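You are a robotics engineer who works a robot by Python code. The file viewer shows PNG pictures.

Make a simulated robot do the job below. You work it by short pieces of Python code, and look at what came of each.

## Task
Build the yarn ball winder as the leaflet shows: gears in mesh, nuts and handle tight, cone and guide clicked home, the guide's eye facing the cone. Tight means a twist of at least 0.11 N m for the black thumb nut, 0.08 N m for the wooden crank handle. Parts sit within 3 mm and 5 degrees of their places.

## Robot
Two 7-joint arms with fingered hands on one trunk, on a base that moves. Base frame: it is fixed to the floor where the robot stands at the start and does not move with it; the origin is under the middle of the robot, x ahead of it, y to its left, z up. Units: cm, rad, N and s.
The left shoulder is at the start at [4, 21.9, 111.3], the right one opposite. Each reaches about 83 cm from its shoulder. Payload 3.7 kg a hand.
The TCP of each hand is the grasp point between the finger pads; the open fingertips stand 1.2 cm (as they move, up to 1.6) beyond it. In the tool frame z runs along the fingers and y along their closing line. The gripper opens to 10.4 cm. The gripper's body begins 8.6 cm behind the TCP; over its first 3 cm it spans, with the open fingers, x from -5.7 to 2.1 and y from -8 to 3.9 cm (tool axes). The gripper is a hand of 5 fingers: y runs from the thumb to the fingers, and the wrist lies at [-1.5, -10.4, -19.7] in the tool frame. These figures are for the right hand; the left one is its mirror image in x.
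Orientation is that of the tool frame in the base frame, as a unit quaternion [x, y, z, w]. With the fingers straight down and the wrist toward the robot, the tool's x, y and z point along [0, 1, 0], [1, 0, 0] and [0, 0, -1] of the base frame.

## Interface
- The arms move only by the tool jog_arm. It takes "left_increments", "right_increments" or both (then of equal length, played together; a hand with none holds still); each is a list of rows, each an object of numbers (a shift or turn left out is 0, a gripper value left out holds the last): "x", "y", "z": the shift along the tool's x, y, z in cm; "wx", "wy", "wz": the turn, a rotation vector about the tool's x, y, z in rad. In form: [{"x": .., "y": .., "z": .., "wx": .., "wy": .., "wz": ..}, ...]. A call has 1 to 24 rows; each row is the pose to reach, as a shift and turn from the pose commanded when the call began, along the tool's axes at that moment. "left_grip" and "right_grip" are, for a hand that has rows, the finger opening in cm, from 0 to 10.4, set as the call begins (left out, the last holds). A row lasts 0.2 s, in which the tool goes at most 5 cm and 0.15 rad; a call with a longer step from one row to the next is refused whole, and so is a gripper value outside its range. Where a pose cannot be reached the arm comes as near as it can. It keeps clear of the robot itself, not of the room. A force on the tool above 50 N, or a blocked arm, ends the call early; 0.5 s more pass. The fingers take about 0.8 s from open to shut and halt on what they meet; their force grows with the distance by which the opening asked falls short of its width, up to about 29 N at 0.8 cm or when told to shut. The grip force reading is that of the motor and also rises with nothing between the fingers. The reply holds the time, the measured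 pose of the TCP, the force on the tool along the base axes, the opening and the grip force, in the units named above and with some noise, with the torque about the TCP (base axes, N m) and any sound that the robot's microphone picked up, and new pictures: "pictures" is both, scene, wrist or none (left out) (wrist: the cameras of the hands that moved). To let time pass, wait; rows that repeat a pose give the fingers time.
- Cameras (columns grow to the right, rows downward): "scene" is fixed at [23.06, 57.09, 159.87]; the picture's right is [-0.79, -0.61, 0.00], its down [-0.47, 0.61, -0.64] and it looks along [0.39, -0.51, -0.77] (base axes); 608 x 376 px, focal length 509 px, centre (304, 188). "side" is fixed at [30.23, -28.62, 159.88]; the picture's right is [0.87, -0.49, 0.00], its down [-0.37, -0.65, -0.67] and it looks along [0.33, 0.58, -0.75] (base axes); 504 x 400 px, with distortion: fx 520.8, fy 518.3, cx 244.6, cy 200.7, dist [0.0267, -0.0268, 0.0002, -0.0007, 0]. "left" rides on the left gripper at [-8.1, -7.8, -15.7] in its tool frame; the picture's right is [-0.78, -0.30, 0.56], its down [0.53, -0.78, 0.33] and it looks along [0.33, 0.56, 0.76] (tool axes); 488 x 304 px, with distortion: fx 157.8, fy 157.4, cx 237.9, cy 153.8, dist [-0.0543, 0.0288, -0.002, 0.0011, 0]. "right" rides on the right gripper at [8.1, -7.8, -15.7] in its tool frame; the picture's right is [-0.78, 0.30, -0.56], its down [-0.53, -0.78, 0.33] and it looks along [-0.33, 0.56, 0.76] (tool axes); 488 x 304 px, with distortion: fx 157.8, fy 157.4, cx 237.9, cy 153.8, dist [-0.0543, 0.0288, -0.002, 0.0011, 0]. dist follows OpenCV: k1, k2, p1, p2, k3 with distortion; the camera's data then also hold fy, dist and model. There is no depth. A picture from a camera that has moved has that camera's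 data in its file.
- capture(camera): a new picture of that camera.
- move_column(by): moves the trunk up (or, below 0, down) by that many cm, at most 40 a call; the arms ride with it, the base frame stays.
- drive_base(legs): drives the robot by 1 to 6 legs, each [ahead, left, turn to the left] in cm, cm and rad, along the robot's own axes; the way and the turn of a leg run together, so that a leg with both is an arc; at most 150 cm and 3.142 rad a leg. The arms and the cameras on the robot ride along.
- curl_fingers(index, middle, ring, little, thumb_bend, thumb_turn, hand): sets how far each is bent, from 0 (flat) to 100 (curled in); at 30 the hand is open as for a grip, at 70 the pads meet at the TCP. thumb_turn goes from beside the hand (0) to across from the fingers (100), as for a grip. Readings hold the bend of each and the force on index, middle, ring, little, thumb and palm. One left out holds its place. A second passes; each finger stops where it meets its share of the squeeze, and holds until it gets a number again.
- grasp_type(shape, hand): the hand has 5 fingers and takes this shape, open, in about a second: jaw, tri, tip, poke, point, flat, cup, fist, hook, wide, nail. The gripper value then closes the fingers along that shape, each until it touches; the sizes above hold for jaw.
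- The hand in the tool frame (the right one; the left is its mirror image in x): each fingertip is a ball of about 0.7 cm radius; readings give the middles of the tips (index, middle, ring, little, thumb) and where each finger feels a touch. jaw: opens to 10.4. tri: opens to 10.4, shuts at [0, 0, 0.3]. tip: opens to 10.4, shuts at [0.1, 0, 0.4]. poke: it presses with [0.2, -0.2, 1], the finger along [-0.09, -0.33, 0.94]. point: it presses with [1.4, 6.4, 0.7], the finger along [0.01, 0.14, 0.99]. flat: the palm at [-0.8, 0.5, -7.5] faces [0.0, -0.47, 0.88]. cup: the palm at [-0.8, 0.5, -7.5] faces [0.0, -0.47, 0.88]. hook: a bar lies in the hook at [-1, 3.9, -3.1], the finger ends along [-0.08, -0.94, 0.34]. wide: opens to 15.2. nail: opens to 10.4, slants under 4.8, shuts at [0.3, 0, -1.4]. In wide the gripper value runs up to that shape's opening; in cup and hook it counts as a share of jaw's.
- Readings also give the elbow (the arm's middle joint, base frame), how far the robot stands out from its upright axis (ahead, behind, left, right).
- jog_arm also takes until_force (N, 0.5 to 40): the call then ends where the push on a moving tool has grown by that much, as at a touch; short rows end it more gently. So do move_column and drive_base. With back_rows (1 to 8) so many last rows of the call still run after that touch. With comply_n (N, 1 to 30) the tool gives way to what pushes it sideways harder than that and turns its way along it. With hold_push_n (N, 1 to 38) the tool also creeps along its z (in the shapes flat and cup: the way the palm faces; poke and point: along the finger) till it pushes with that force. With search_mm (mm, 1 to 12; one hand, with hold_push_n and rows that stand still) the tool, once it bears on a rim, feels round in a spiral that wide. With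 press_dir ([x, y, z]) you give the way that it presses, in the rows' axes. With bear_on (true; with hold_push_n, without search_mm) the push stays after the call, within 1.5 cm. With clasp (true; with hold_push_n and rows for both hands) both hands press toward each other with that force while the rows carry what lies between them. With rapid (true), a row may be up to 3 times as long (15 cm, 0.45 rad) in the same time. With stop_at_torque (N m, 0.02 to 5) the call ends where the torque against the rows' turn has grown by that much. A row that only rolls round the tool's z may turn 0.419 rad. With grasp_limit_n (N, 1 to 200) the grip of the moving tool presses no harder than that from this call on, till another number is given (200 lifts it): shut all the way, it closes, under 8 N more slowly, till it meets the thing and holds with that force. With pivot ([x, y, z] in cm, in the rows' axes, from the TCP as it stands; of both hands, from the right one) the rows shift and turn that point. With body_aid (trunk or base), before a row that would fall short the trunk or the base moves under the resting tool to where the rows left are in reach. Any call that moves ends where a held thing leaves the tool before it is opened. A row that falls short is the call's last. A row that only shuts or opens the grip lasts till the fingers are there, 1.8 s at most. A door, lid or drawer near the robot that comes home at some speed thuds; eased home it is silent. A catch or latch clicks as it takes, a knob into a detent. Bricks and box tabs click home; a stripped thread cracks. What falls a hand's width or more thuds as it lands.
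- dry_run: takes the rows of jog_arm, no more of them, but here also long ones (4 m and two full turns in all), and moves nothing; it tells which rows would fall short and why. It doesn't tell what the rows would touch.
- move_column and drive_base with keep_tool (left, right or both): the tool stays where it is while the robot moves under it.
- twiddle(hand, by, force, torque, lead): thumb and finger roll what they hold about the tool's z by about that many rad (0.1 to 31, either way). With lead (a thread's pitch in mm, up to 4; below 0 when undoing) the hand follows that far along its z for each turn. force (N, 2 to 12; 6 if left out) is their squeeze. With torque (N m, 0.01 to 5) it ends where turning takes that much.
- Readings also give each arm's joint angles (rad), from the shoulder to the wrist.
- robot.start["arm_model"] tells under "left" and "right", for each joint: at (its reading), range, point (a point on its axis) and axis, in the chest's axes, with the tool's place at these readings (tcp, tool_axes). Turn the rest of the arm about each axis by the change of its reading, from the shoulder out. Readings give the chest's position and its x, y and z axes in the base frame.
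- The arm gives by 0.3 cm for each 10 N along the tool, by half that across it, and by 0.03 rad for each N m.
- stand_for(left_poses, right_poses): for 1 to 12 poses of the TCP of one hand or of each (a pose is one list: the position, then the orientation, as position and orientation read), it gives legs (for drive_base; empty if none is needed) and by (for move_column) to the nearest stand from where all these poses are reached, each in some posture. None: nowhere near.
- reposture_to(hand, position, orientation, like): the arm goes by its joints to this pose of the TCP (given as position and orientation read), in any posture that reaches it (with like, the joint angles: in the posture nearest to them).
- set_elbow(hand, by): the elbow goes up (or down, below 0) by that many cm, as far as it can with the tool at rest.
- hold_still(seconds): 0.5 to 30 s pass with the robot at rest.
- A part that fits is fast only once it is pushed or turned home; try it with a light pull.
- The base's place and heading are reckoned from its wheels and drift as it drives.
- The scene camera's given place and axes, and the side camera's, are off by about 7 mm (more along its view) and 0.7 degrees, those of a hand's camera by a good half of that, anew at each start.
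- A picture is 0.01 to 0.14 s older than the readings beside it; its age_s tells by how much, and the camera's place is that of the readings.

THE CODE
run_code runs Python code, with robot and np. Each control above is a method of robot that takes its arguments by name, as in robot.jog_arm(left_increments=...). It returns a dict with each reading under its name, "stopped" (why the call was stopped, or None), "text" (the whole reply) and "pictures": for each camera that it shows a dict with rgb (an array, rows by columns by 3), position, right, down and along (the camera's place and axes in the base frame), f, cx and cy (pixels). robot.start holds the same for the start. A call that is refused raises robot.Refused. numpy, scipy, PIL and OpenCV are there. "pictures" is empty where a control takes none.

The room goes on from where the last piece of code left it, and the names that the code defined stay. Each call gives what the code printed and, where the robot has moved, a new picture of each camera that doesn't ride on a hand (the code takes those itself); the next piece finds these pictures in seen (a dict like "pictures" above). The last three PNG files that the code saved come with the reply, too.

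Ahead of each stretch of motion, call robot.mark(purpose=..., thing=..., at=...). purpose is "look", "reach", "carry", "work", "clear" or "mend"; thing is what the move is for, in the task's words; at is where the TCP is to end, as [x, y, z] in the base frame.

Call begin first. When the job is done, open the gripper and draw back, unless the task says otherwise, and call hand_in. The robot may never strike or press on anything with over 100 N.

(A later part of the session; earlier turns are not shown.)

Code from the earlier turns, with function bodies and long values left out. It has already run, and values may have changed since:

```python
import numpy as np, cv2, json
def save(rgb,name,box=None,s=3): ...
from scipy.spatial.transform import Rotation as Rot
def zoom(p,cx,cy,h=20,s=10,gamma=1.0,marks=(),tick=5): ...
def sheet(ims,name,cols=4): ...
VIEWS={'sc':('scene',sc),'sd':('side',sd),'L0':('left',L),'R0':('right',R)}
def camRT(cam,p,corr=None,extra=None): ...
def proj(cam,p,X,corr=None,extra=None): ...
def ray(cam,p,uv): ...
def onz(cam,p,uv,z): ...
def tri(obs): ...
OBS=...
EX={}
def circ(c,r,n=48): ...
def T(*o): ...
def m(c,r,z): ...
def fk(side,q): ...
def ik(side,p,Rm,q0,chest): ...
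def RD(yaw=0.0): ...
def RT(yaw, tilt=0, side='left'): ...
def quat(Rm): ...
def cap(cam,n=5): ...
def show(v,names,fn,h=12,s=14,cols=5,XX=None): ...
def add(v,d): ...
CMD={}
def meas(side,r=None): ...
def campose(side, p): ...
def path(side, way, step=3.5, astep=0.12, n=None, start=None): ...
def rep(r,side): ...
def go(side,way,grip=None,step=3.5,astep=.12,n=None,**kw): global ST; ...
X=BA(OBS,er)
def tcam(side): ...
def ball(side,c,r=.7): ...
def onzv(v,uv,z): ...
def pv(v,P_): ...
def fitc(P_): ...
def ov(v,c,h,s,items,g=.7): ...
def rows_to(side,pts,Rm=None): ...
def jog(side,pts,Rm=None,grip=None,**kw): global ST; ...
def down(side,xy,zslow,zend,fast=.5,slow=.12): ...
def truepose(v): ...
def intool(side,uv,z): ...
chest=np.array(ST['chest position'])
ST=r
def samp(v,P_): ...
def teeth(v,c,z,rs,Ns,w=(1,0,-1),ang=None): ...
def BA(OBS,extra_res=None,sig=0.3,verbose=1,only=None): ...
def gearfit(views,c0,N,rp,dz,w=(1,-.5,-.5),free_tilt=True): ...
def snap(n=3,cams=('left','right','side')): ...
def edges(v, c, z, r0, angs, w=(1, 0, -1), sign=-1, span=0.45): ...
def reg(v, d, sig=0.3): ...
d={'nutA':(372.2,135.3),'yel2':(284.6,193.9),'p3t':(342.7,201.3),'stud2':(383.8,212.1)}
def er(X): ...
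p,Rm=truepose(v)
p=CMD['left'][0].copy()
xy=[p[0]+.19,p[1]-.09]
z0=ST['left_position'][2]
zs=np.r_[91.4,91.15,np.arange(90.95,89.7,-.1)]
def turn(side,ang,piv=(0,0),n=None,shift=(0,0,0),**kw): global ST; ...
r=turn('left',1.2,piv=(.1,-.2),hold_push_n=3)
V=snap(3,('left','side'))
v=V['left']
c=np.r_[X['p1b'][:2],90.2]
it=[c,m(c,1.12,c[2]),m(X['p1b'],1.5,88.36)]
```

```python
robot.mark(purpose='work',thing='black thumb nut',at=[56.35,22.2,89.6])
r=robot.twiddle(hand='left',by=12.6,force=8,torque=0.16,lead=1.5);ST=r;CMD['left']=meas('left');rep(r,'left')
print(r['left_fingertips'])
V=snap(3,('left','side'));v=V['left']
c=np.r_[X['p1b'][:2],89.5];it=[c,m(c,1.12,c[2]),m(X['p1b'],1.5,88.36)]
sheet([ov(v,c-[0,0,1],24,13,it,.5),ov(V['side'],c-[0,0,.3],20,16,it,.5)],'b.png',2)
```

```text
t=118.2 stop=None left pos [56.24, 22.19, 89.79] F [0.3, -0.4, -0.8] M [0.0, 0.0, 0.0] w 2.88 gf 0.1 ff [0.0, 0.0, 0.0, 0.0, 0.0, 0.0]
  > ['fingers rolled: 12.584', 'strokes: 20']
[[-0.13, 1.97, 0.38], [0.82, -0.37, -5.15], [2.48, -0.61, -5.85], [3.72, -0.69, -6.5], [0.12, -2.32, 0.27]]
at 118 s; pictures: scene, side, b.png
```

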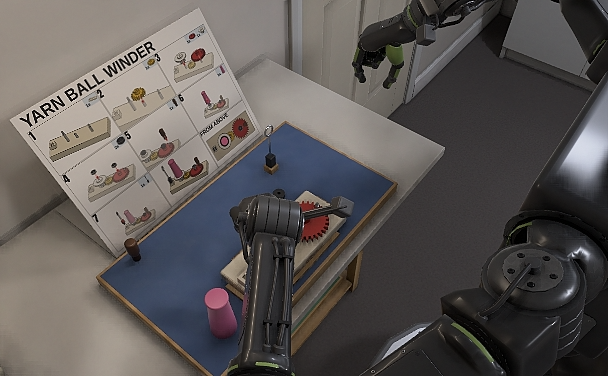

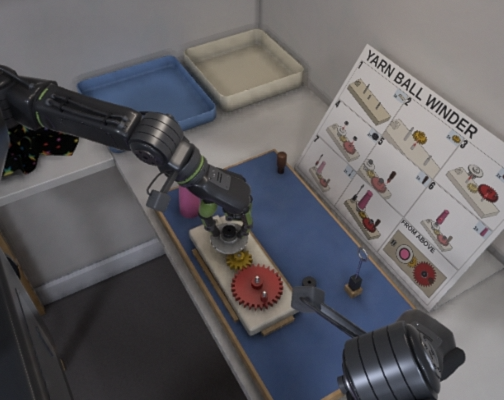

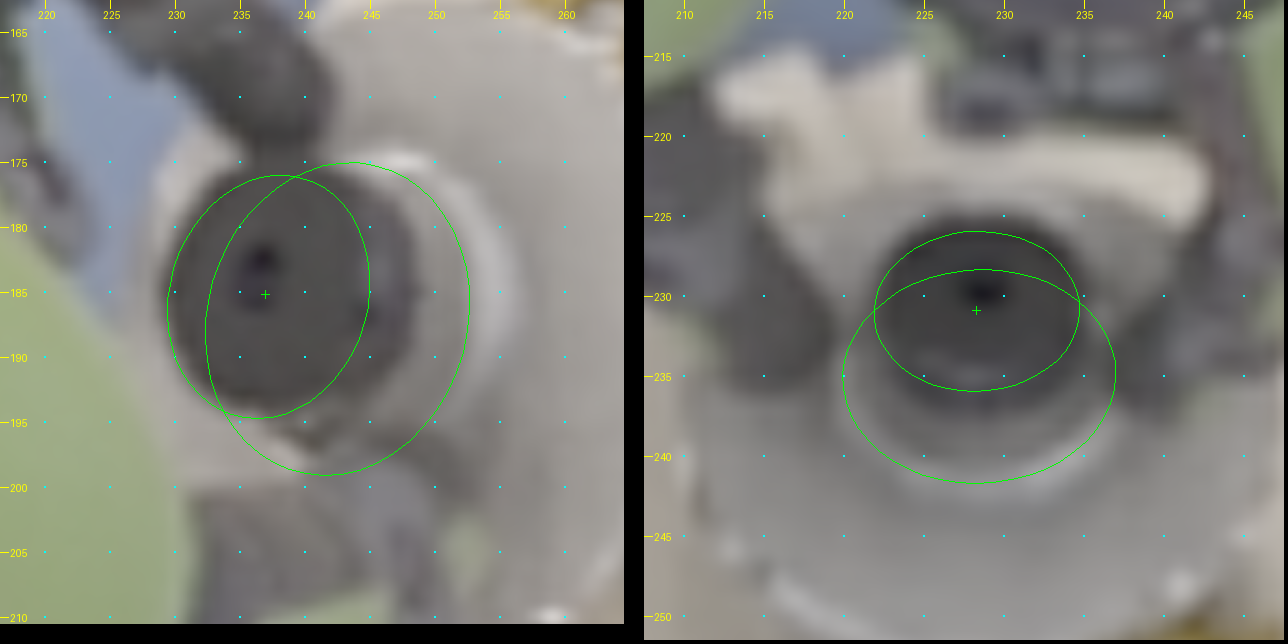

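```python
def nutview(peg,ztop,zhub,rh,cams=('left','side'),fn='b.png'):
    global V
    V=snap(3,cams);c=np.r_[X[peg][:2],ztop];it=[c,m(c,1.12,c[2]),m(X[peg],rh,zhub)]
    sheet([ov(V[k],c-[0,0,.5],24 if k in('left','right') else 16,13 if k in('left','right') else 20,it,.5) for k in cams],fn,2)
r=robot.twiddle(hand='left',by=31,force=8,torque=0.16,lead=0.8);ST=r;CMD['left']=meas('left');rep(r,'left')
nutview('p1b',89.5,88.36,1.5)
```

```text
t=179.5 stop=None left pos [56.27, 21.95, 89.55] F [0.0, -2.7, -0.5] M [0.0, 0.01, 0.03] w 2.25 gf 0.0 ff [0.1, 0.0, 0.1, 0.1, 3.4, 0.1]
  > ['fingers rolled: 18.658', 'strokes: 30', 'left_touch: [-, -, -, -, [0.3, -1.29, -0.24]]']
at 180 s; pictures: scene, side, b.png
```

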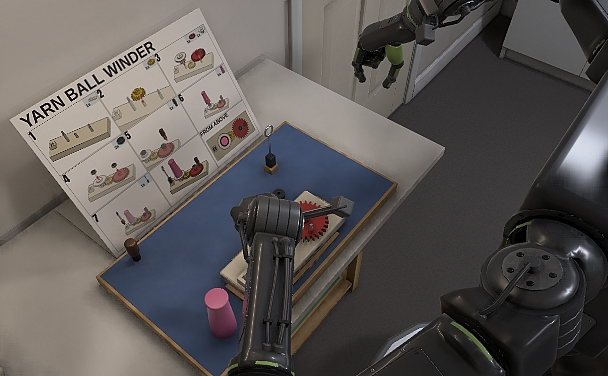

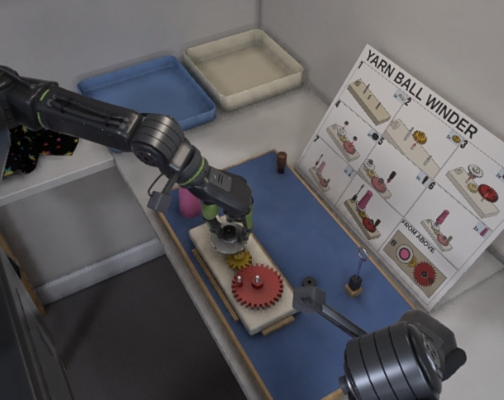

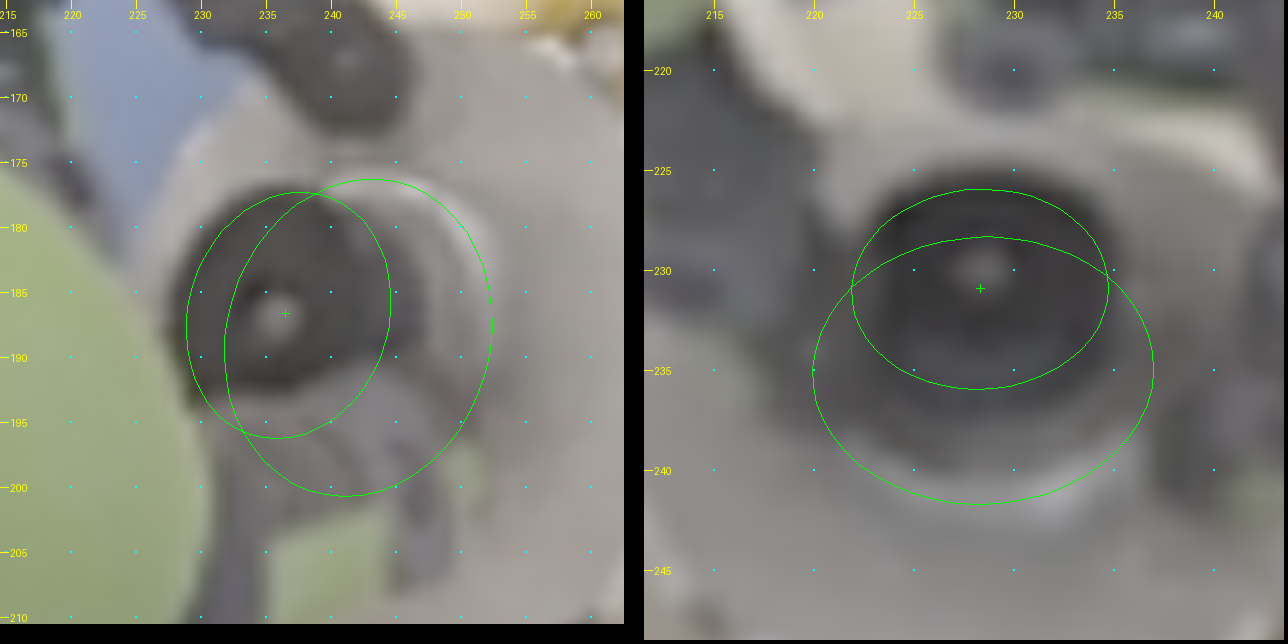

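```python
v=V['left'];print(ST['left_fingertips'],ST['left_joint angles'])
for z in(-.2,-.1,0): print(intool('left',(235.7,186.2),z))
print([ (z,pv(V['side'],np.r_[X['p1b'][:2],z]).round(1)) for z in (89.4,89.6,89.8)])
def prof(vv,x0,x1,y0,y1): 
    a=VIEWS[vv][1]['f32'][y0:y1,x0:x1].mean((1,2));return ' '.join(f'{y}:{b:.0f}' for y,b in zip(range(y0,y1),a))
sv=[k for k in VIEWS if k.startswith('si')];print(sv)
for k in ['si35']+sv[-3:]: print(k,prof(k,227,230,222,246))
save(VIEWS[v][1]['rgb'],'a.png',None,3)
```

```text
[[-0.8, 1.79, 0.42], [0.77, -0.23, -5.09], [2.53, -0.73, -5.81], [3.72, -0.69, -6.5], [0.02, -1.5, 0.39]] [1.253, 1.288, -1.335, 2.232, 1.21, -0.956, 0.415]
[ 0.44134695 -0.30357058 -0.2       ]
[ 0.49584361 -0.25628042 -0.1       ]
[ 0.55034027 -0.20899026  0.        ]
[(89.4, array([228.3, 231.3])), (89.6, array([228.3, 230.6])), (89.8, array([228.3, 229.8]))]
['si22', 'si25', 'si30', 'si33', 'si35', 'si39', 'si42', 'si44', 'si46', 'si48']
si35 222:111 223:120 224:131 225:130 226:127 227:124 228:121 229:124 230:118 231:72 232:85 233:138 234:142 235:124 236:113 237:112 238:122 239:127 240:129 241:130 242:125 243:102 244:91 245:107
si44 222:136 223:114 224:64 225:21 226:15 227:16 228:12 229:8 230:15 231:19 232:20 233:22 234:30 235:23 236:19 237:27 238:46 239:54 240:57 241:64 242:86 243:88 244:76 245:70
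si46 222:120 223:109 224:87 225:40 226:15 227:15 228:13 229:9 230:7 231:13 232:16 233:17 234:21 235:32 236:24 237:25 238:39 239:49 240:54 241:70 242:82 243:71 244:66 245:72
si48 222:80 223:105 224:86 225:38 226:14 227:14 228:13 229:19 230:30 231:19 232:13 233:14 234:19 235:25 236:24 237:25 238:36 239:43 240:51 241:75 242:78 243:67 244:67 245:71
at 180 s; pictures: a.png
```

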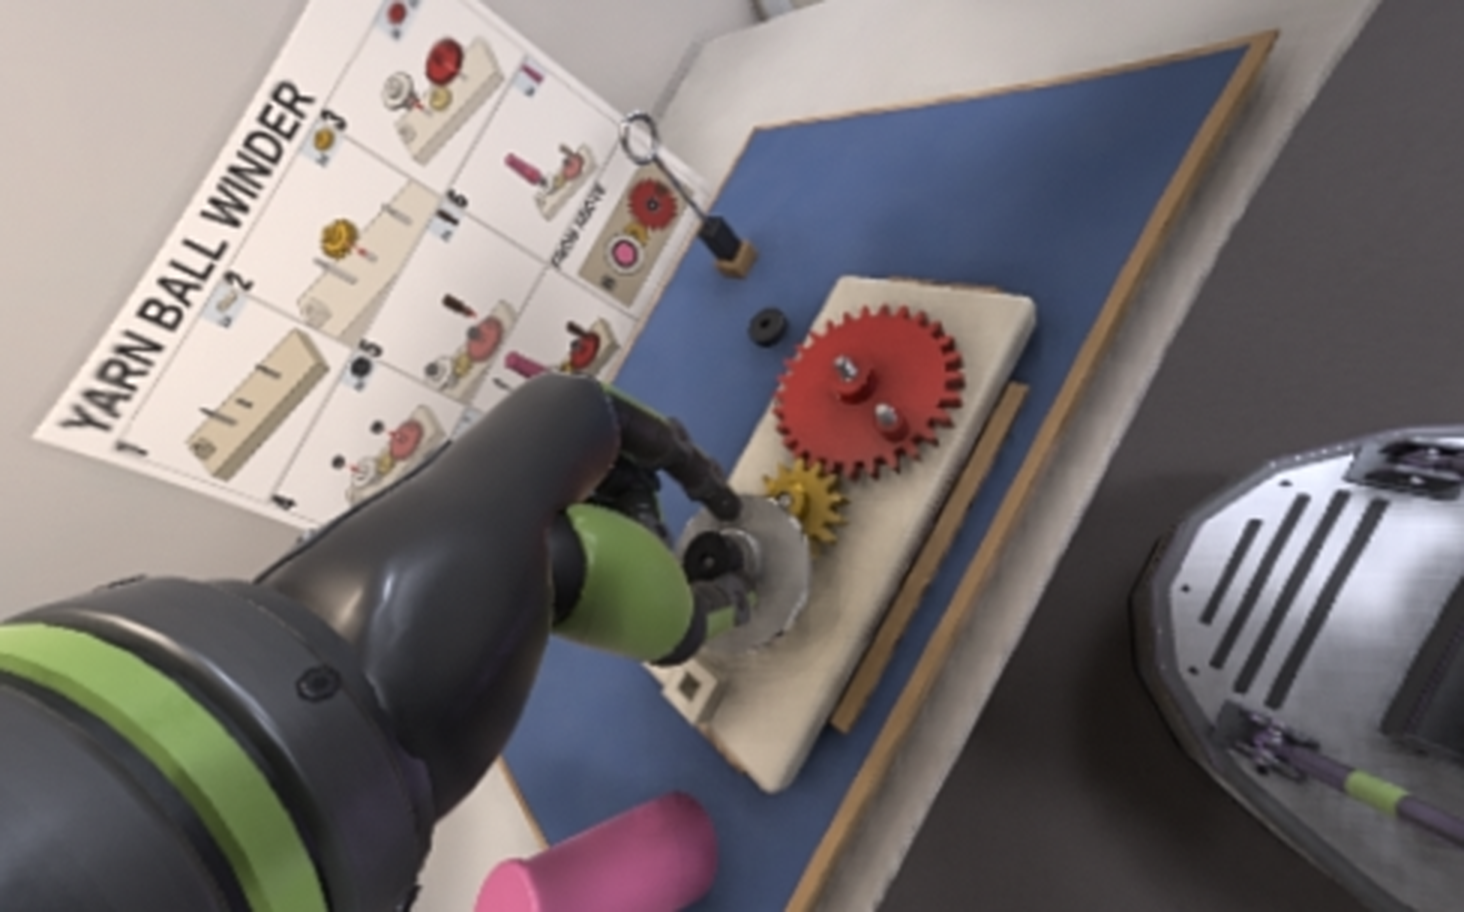

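```python
p0,R0_=CMD['left'];ax=p0+R0_@np.array([.52,-.2,-.15])
robot.mark(purpose='mend',thing='black thumb nut',at=ax.round(2).tolist())
n=11;pts=[p0+(ax-p0)*min(1,i/4) for i in range(1,n+1)]
Rs=[R0_@Rot.from_rotvec([0,0,-1.2*max(0,i-2)/(n-2)]).as_matrix() for i in range(1,n+1)]
Rs[-1]=RT(.6)
r=jog('left',pts,Rm=Rs,grip=3.4)
print(r['left_fingertips'])
V=snap(3,('left',));v=V['left'];ft=ST['left_fingertips']
zoom(VIEWS[v][1],240,183,24,16,.5,[ball('left',ft[0]),ball('left',ft[4]),proj('left',tcam('left'),circ([-.02,-.06,0.03],1.12)),proj('left',tcam('left'),[-.02,-.06,0.03])]).save('a.png')
```

```text
t=182.4 stop=None left pos [56.31, 22.69, 89.57] F [-0.3, -0.4, -0.7] M [0.01, -0.01, -0.02] w 3.2 gf 0.0 ff [0.1, 0.0, 0.0, 0.1, 0.0, 0.0]
  > ["left joints allow a turn about the tool's z of: [4.712, -1.047]"]
[[-0.02, 2.41, 0.48], [0.72, -0.39, -4.68], [2.51, -0.72, -5.53], [3.6, -0.73, -6.13], [0.05, -2.49, 0.28]]
at 182 s; pictures: scene, side, a.png
```

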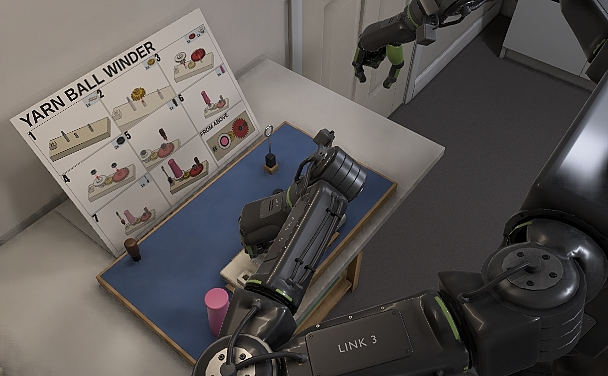

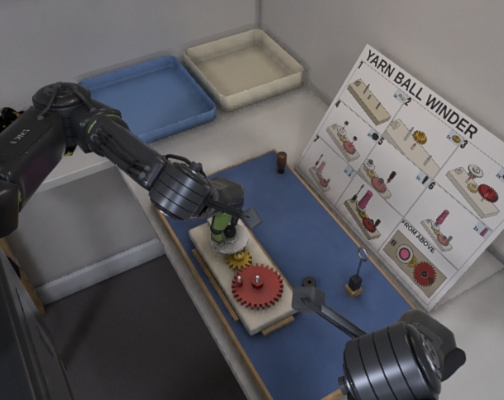

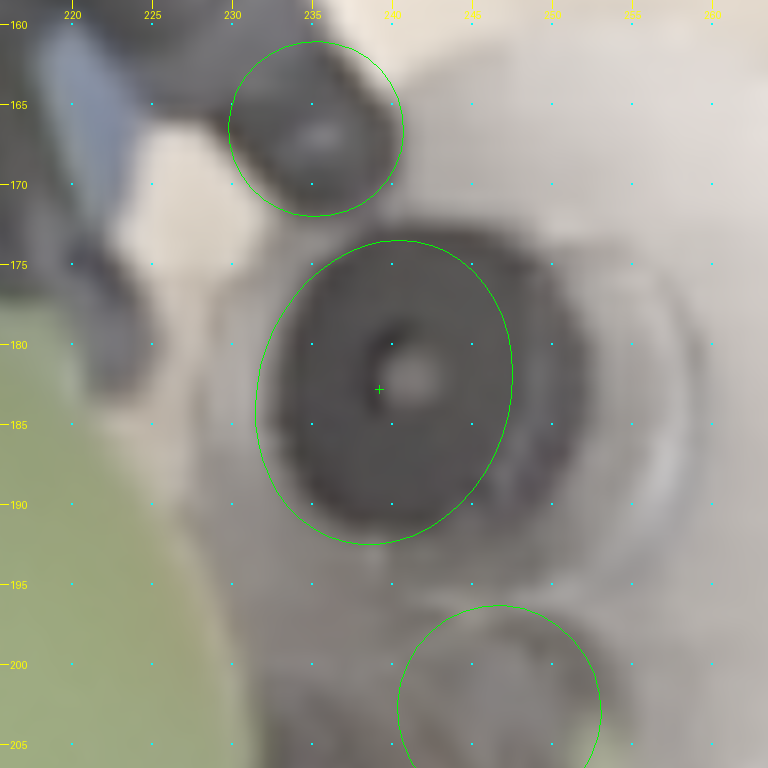

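```python
p0,R0_=CMD['left'];p=p0+R0_@np.array([-.16,.04,0])
robot.mark(purpose='work',thing='black thumb nut',at=p.round(2).tolist())
r=jog('left',[p]*6,grip=0,grasp_limit_n=16)
print(r['left_fingertips'])
def yawof(side='left'):
    Rm=meas(side)[1];return round(float(np.arctan2(Rm[1,1],Rm[0,1])),3)
y0=yawof()
r=turn('left',2.0,piv=(0,-.06),n=24,stop_at_torque=0.16)
print('turned',y0-yawof(),r['left_fingertips'])
nutview('p1b',89.7,88.36,1.5)
```

```text
t=184.0 stop=None left pos [56.46, 22.7, 89.46] F [-0.8, 2.5, 0.7] M [-0.01, -0.01, -0.01] w 1.9 gf 16.3 ff [13.3, 0.0, 0.0, 0.0, 12.4, 0.1]
  > ["left joints allow a turn about the tool's z of: [4.712, -1.047]", 'left_touch: [[-0.05, 1.24, 0.41], -, -, -, [-0.1, -1.29, 0.27]]']
[[-0.01, 1.64, 0.41], [0.82, -0.34, -5.46], [2.47, -0.65, -6.15], [3.61, -0.83, -6.8], [-0.02, -1.8, 0.23]]
t=187.1 stop=stopped in row 9 (left hand): the torque grew by the amount asked; the commanded pose is now the measured one left pos [56.49, 22.45, 89.57] F [-0.2, -0.4, 0.2] M [0.0, -0.04, 0.2] w 1.85 gf 15.8 ff [16.3, 0.0, 0.0, 0.0, 16.9, 0.0]
  > ["left joints allow a turn about the tool's z of: [4.014, -1.745]", 'stopped in row 9 (left hand): the torque grew by the amount asked; the commanded pose is now the measured one', 'left_touch: [[-0.1, 1.12, 0.4], -, -, -, [-0.17, -1.39, 0.18]]']
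turned 0.652 [[-0.01, 1.48, 0.36], [0.8, -0.31, -5.89], [2.49, -0.45, -6.61], [3.69, -0.5, -7.08], [-0.35, -1.81, 0.34]]
at 187 s; pictures: scene, side, b.png
```

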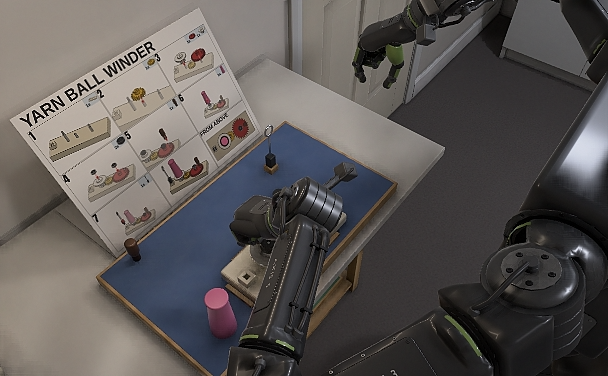

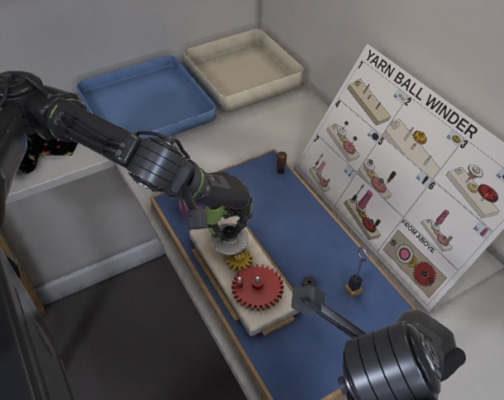

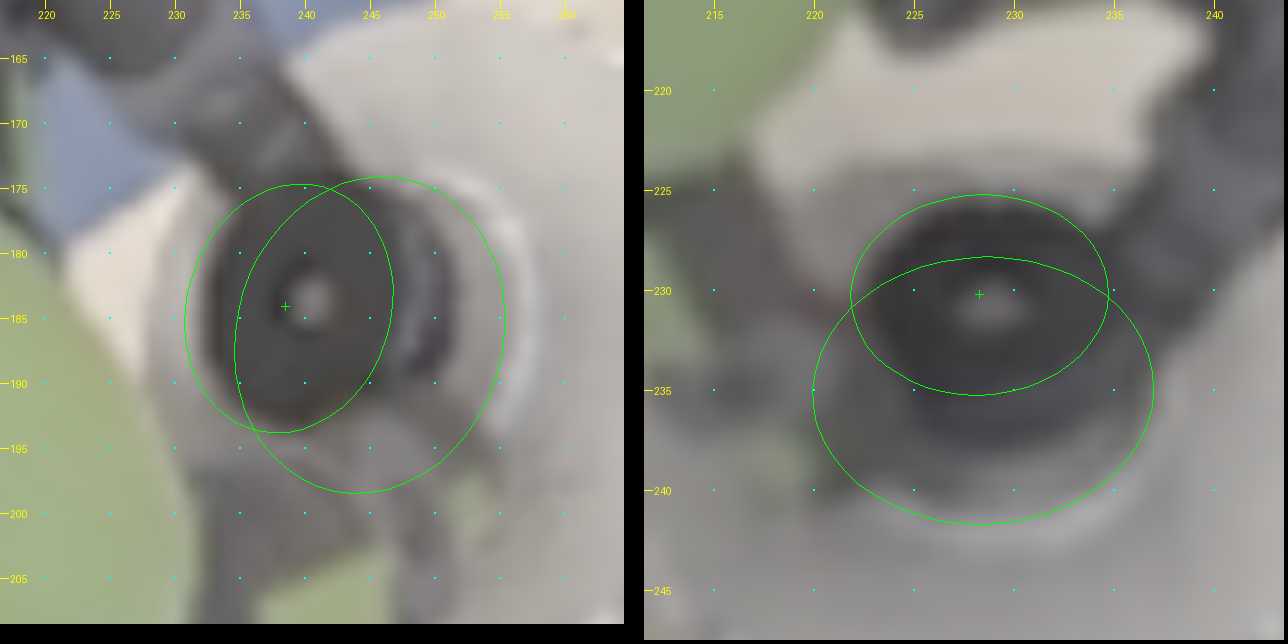

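```python
print('jig',onzv('le38',[(254,158.3),(373,160.3),(373,164.5)],83.5).round(2),'base edge',onzv('le38',[(380,165),(420,167)],84.84).round(2))
print('stud',T((V['side'],(239.3,277.5)),('le47',(294.5,137.0))))
gt=T(('le34',(351.3,143.3)),('le23',(284.0,80.5)),('sc',(269.8,155.7)),('sd',(355.8,278.0)));gr=T(('le34',(353,94.5)),('le23',(263,42)),('sc',(268.3,130.3)),('sd',(362.5,254.3)));print(gt,gr)
q=np.array(ST['left_joint angles'])
for n_,p,yaw in [('nutA',(65.3,9.4,84),-55),('p3',(56.4,12.3,88.3),-45),('p3',(56.4,12.3,88.3),-100),('p3',(56.4,12.3,88.3),-160)]:
    q,e=ik('left',p,RT(np.radians(yaw)),q,chest);print(n_,yaw,q.round(2),round(e,2),(fk('left',q)[2][3]+chest).round(0))
```

```text
jig [[62.3  25.88 83.5 ]
 [62.19  9.39 83.5 ]
 [61.66  9.41 83.5 ]] base edge [[61.22  8.96 84.84]
 [61.11  6.1  84.84]]
stud [53.93140492 13.8928058  87.69159738]
[71.13308629  4.63936366 86.80216246] [71.19074874  4.63498541 93.65056353]
nutA -55 [ 1.18  0.73 -1.28  1.73  1.29 -0.99 -0.01] 0.0 [ 42.  42. 102.]
p3 -45 [ 1.16  0.96 -1.22  2.19  1.13 -1.12  0.43] 0.0 [ 37.  47. 104.]
p3 -100 [ 1.09  0.79 -1.03  1.8   1.77 -1.39 -0.85] 0.0 [ 40.  43. 101.]
p3 -160 [ 1.24  0.48 -1.15  1.43  1.89 -1.96 -1.74] 0.0 [ 46.  35. 103.]
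at 187 s; pictures: none, as the robot has not moved
```

```python
X['gblk']=gt;X['gring']=gr
p=CMD['left'][0].copy()
robot.mark(purpose='clear',thing='black thumb nut',at=(p+[0,0,2.5]).round(2).tolist())
r=jog('left',[p+[0,0,.0],p+[0,0,.03],p+[0,0,.12],p+[0,0,.9],p+[0,0,2.4]],grip=3.1)
h=[X['nutA'][0]-.2,X['nutA'][1]-.05,87.2]
robot.mark(purpose='reach',thing='black thumb nut',at=h)
r=go('left',[(p+[1,-1,3.6],RT(-.15)),([64.3,11.5,92],RT(-.85)),(h,RT(np.radians(-57)))],step=3)
V=snap(4,('left','side','scene'));v=V['left'];print(V)
save(VIEWS[v][1]['rgb'],'a.png',None,3)
show(v,['nutA','matFR','p3t','yel2','matNR'],'b.png',h=14,s=12)
c=np.r_[X['p1b'][:2],89.6];it=[c,m(c,1.12,c[2]),m(X['p1b'],1.5,88.36)]
sheet([ov(V[k],c-[0,0,.5],20,16,it,.5) for k in('side','scene')],'c.png',2)
```

```text
t=189.2 stop=None left pos [56.69, 22.53, 92.15] F [-0.1, 0.2, 0.3] M [0.0, 0.0, -0.04] w 3.11 gf 0.1 ff [0.0, 0.1, 0.0, 0.0, 0.0, 0.0]
  > ["left joints allow a turn about the tool's z of: [4.014, -1.745]"]
t=192.2 stop=None left pos [65.25, 9.31, 87.24] F [0.4, -0.7, 0.4] M [0.01, -0.02, -0.01] w 3.11 gf 0.2 ff [0.1, 0.1, 0.0, 0.0, 0.0, 0.1]
  > ["left joints allow a turn about the tool's z of: [2.793, -2.967]"]
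{'left': 'le52', 'side': 'si53', 'scene': 'sc54'}
at 192 s; pictures: scene, side, a.png, b.png, c.png
```

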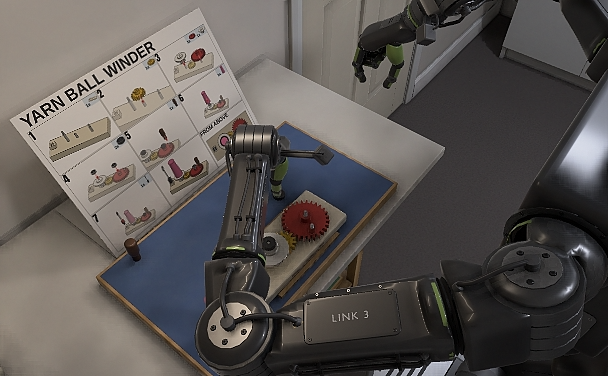

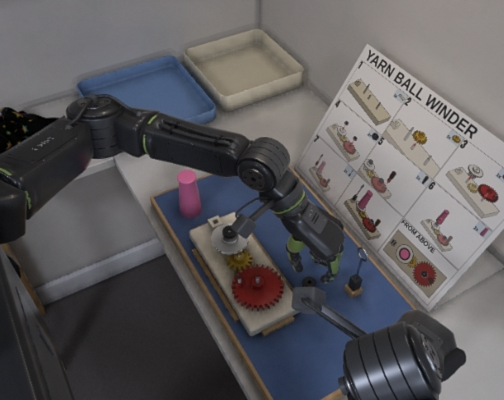

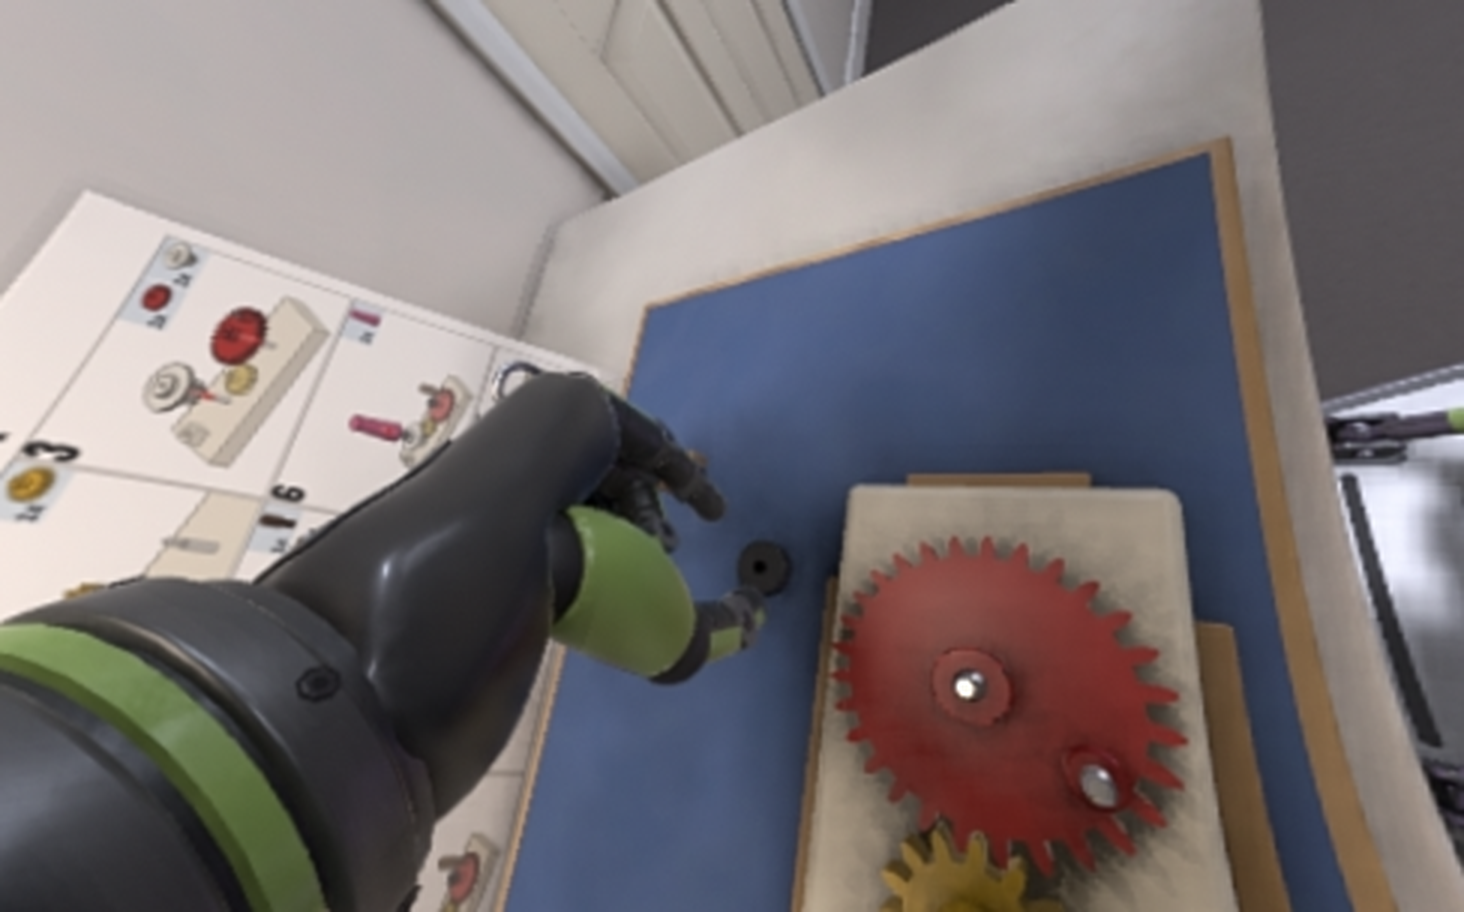

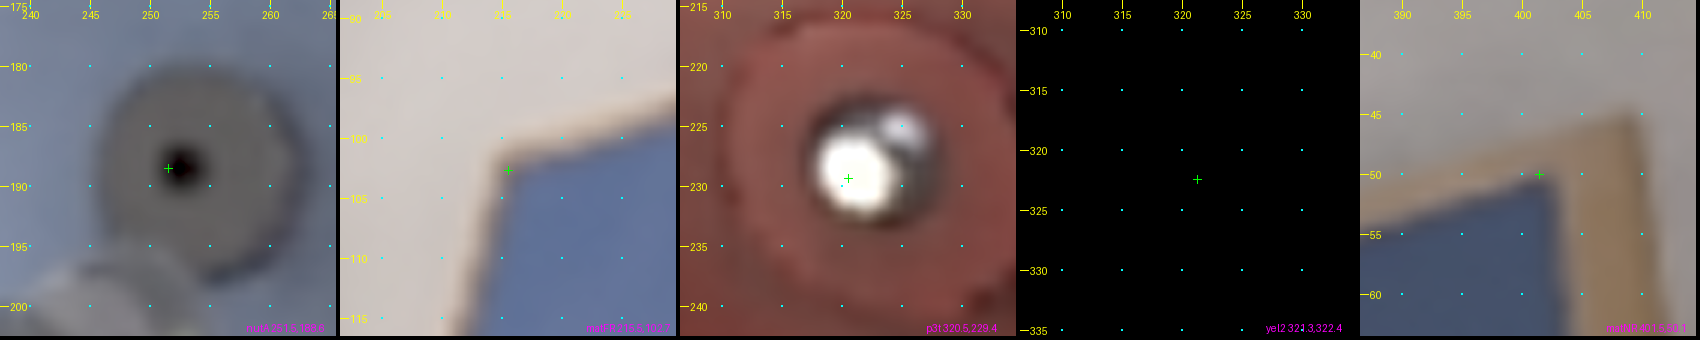

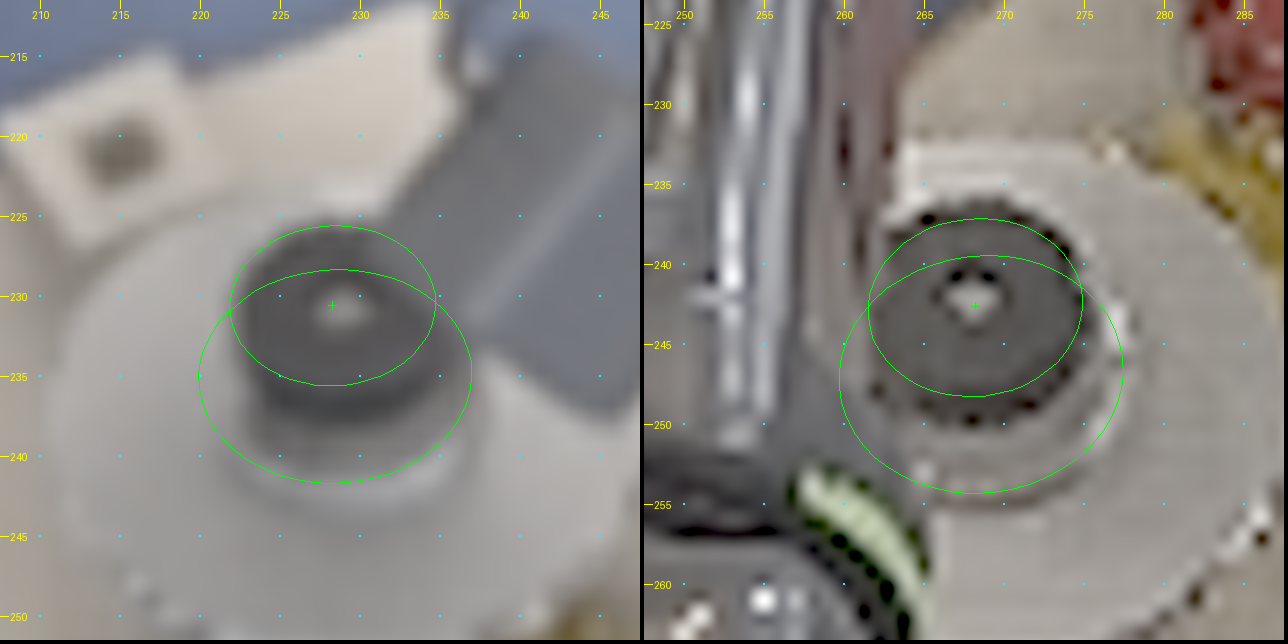

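```python
p,Rm=reg(v,{'nutA':(252.6,188.5),'matFR':(215.6,102.8),'matNR':(402.5,50.0)});o=Rm.T@(X['nutA']-p);print(o)
print('p3 now',onzv(v,(321.2,229.0),88.0),'stud',onzv(v,(366,262),87.9))
p0,R0_=CMD['left'];t=p0+R0_@np.array([o[0]+.03,o[1]+.06,o[2]-.02]);print(t)
robot.mark(purpose='reach',thing='black thumb nut',at=t.tolist())
r=jog('left',down('left',t[:2],t[2]+.5,t[2],fast=.5,slow=.17),until_force=2.0)
v=snap(3,('left',))['left'];ft=ST['left_fingertips']
zoom(VIEWS[v][1],240,183,24,16,.5,[ball('left',ft[0]),ball('left',ft[4]),proj('left',tcam('left'),circ([-.02,-.06,0.],1.12)),proj('left',tcam('left'),[-.02,-.06,0.])]).save('a.png')
```

```text
res [-0.2  0.1  0.3 -0.1 -0.  -0.1] ex [-0.128 -0.006  0.02   0.     0.001  0.001]
true [65.36  9.15 87.24] cmd [65.1   9.33 87.2 ] [0.3 0.3 0.4]
[ 0.05662925 -0.20746118  3.26634325]
p3 now [56.51957169 12.27617731 88.        ] stud [53.90650314 13.69948462 87.9       ]
[65.094276    9.50276699 83.95365675]
t=194.2 stop=None left pos [65.15, 9.44, 84.05] F [0.3, 0.1, 1.7] M [-0.02, -0.02, 0.03] w 3.11 gf 0.1 ff [1.5, 0.1, 0.0, 0.0, 0.0, 0.0]
  > ["left joints allow a turn about the tool's z of: [2.793, -2.967]", 'left_touch: [[-0.31, 2.53, 1.27], -, -, -, -]']
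at 194 s; pictures: scene, side, a.png
```

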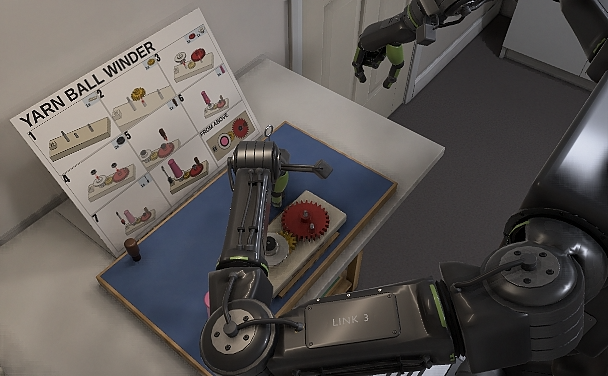

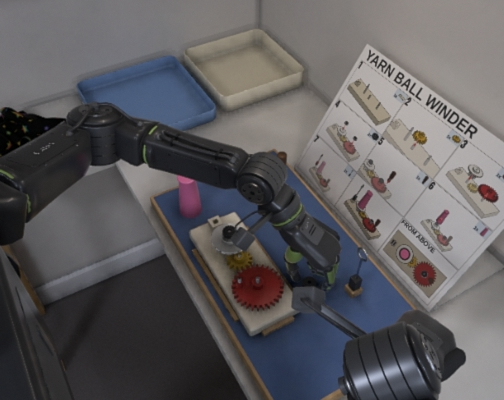

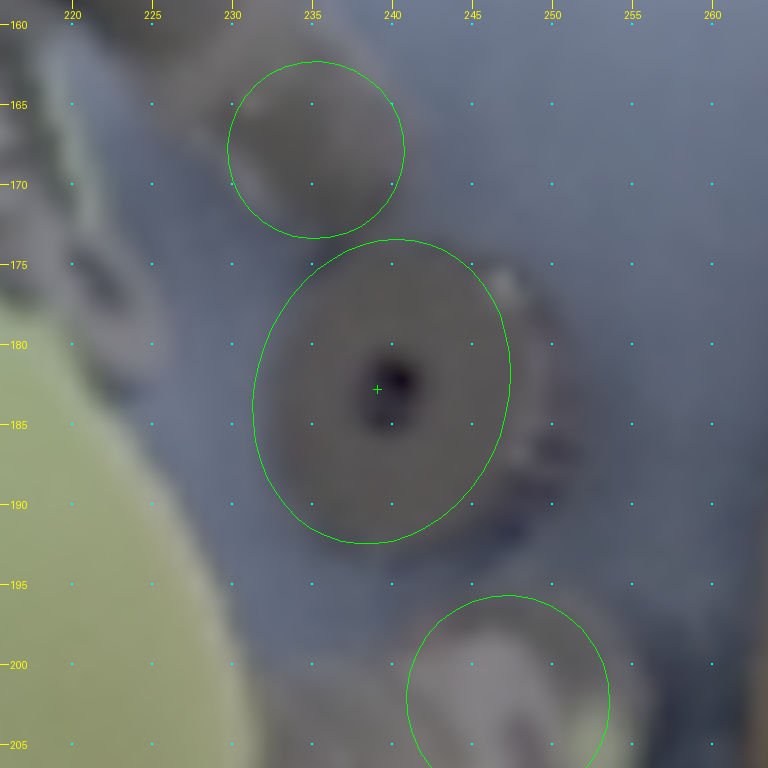

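```python
p0,R0_=CMD['left'];p=p0+R0_@np.array([-.06,-.05,-.06])
r=jog('left',[p]*6,grip=0,grasp_limit_n=12)
if r['left_gripper_force']>5 and r['left_grip_width']>1.4:
    h=[56.3,12.4,90.1]
    robot.mark(purpose='carry',thing='black thumb nut',at=h)
    r=go('left',[(p+[0,0,5],None),([61,11,91.2],RT(-1.05)),(h,RT(np.radians(-66)))],step=2.4,astep=.11)
    print(r['left_fingertips'])
    V=snap(4,('left','side','right'));v=V['left'];print(V);EX[V['right']]=EX['R7'].copy()
    save(VIEWS[v][1]['rgb'],'a.png',None,3)
    X['nh']=np.array([56.52,12.28,90.1]);c=X['nh'];it=[c,m(c,1.12,c[2]),m(c,1.12,c[2]-.75),m(c,.9,86.9),m(c,4.4,85.7)]
    sheet([ov(v,c-[0,0,2],32,10,it,.5),ov(V['side'],c-[0,0,2],20,16,it,.5),ov(V['right'],c-[0,0,2],32,10,it,.5)],'b.png',2)
    X['n1']=np.array([56.6,22.22,89.5]);X['stud3']=np.array([53.9,13.7,87.9])
    show(v,['matFR','matNR','yel2','n1','stud3'],'c.png',h=12,s=12)
```

```text
t=196.6 stop=None left pos [65.02, 9.44, 84.01] F [-0.4, 0.2, -0.4] M [0.0, 0.01, -0.02] w 2.13 gf 11.8 ff [10.6, 0.1, 0.0, 0.1, 10.6, 0.0]
  > ["left joints allow a turn about the tool's z of: [2.793, -2.967]", 'left_touch: [[-0.05, 0.98, 0.34], -, -, -, [0.01, -1.4, 0.3]]']
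t=198.7 stop=None left pos [56.46, 12.31, 90.02] F [-0.4, -0.6, 0.4] M [-0.01, 0.0, 0.0] w 2.13 gf 12.1 ff [10.5, 0.0, 0.0, 0.0, 10.5, 0.1]
  > ["left joints allow a turn about the tool's z of: [3.142, -2.618]", 'left_touch: [[-0.15, 1.01, 0.33], -, -, -, [-0.04, -1.41, 0.33]]']
[[-0.07, 1.48, 0.29], [0.79, -0.25, -5.94], [2.47, -0.48, -6.47], [3.72, -0.63, -7.1], [0.01, -1.97, 0.37]]
{'left': 'le56', 'side': 'si57', 'right': 'ri58'}
at 199 s; pictures: scene, side, a.png, b.png, c.png
```

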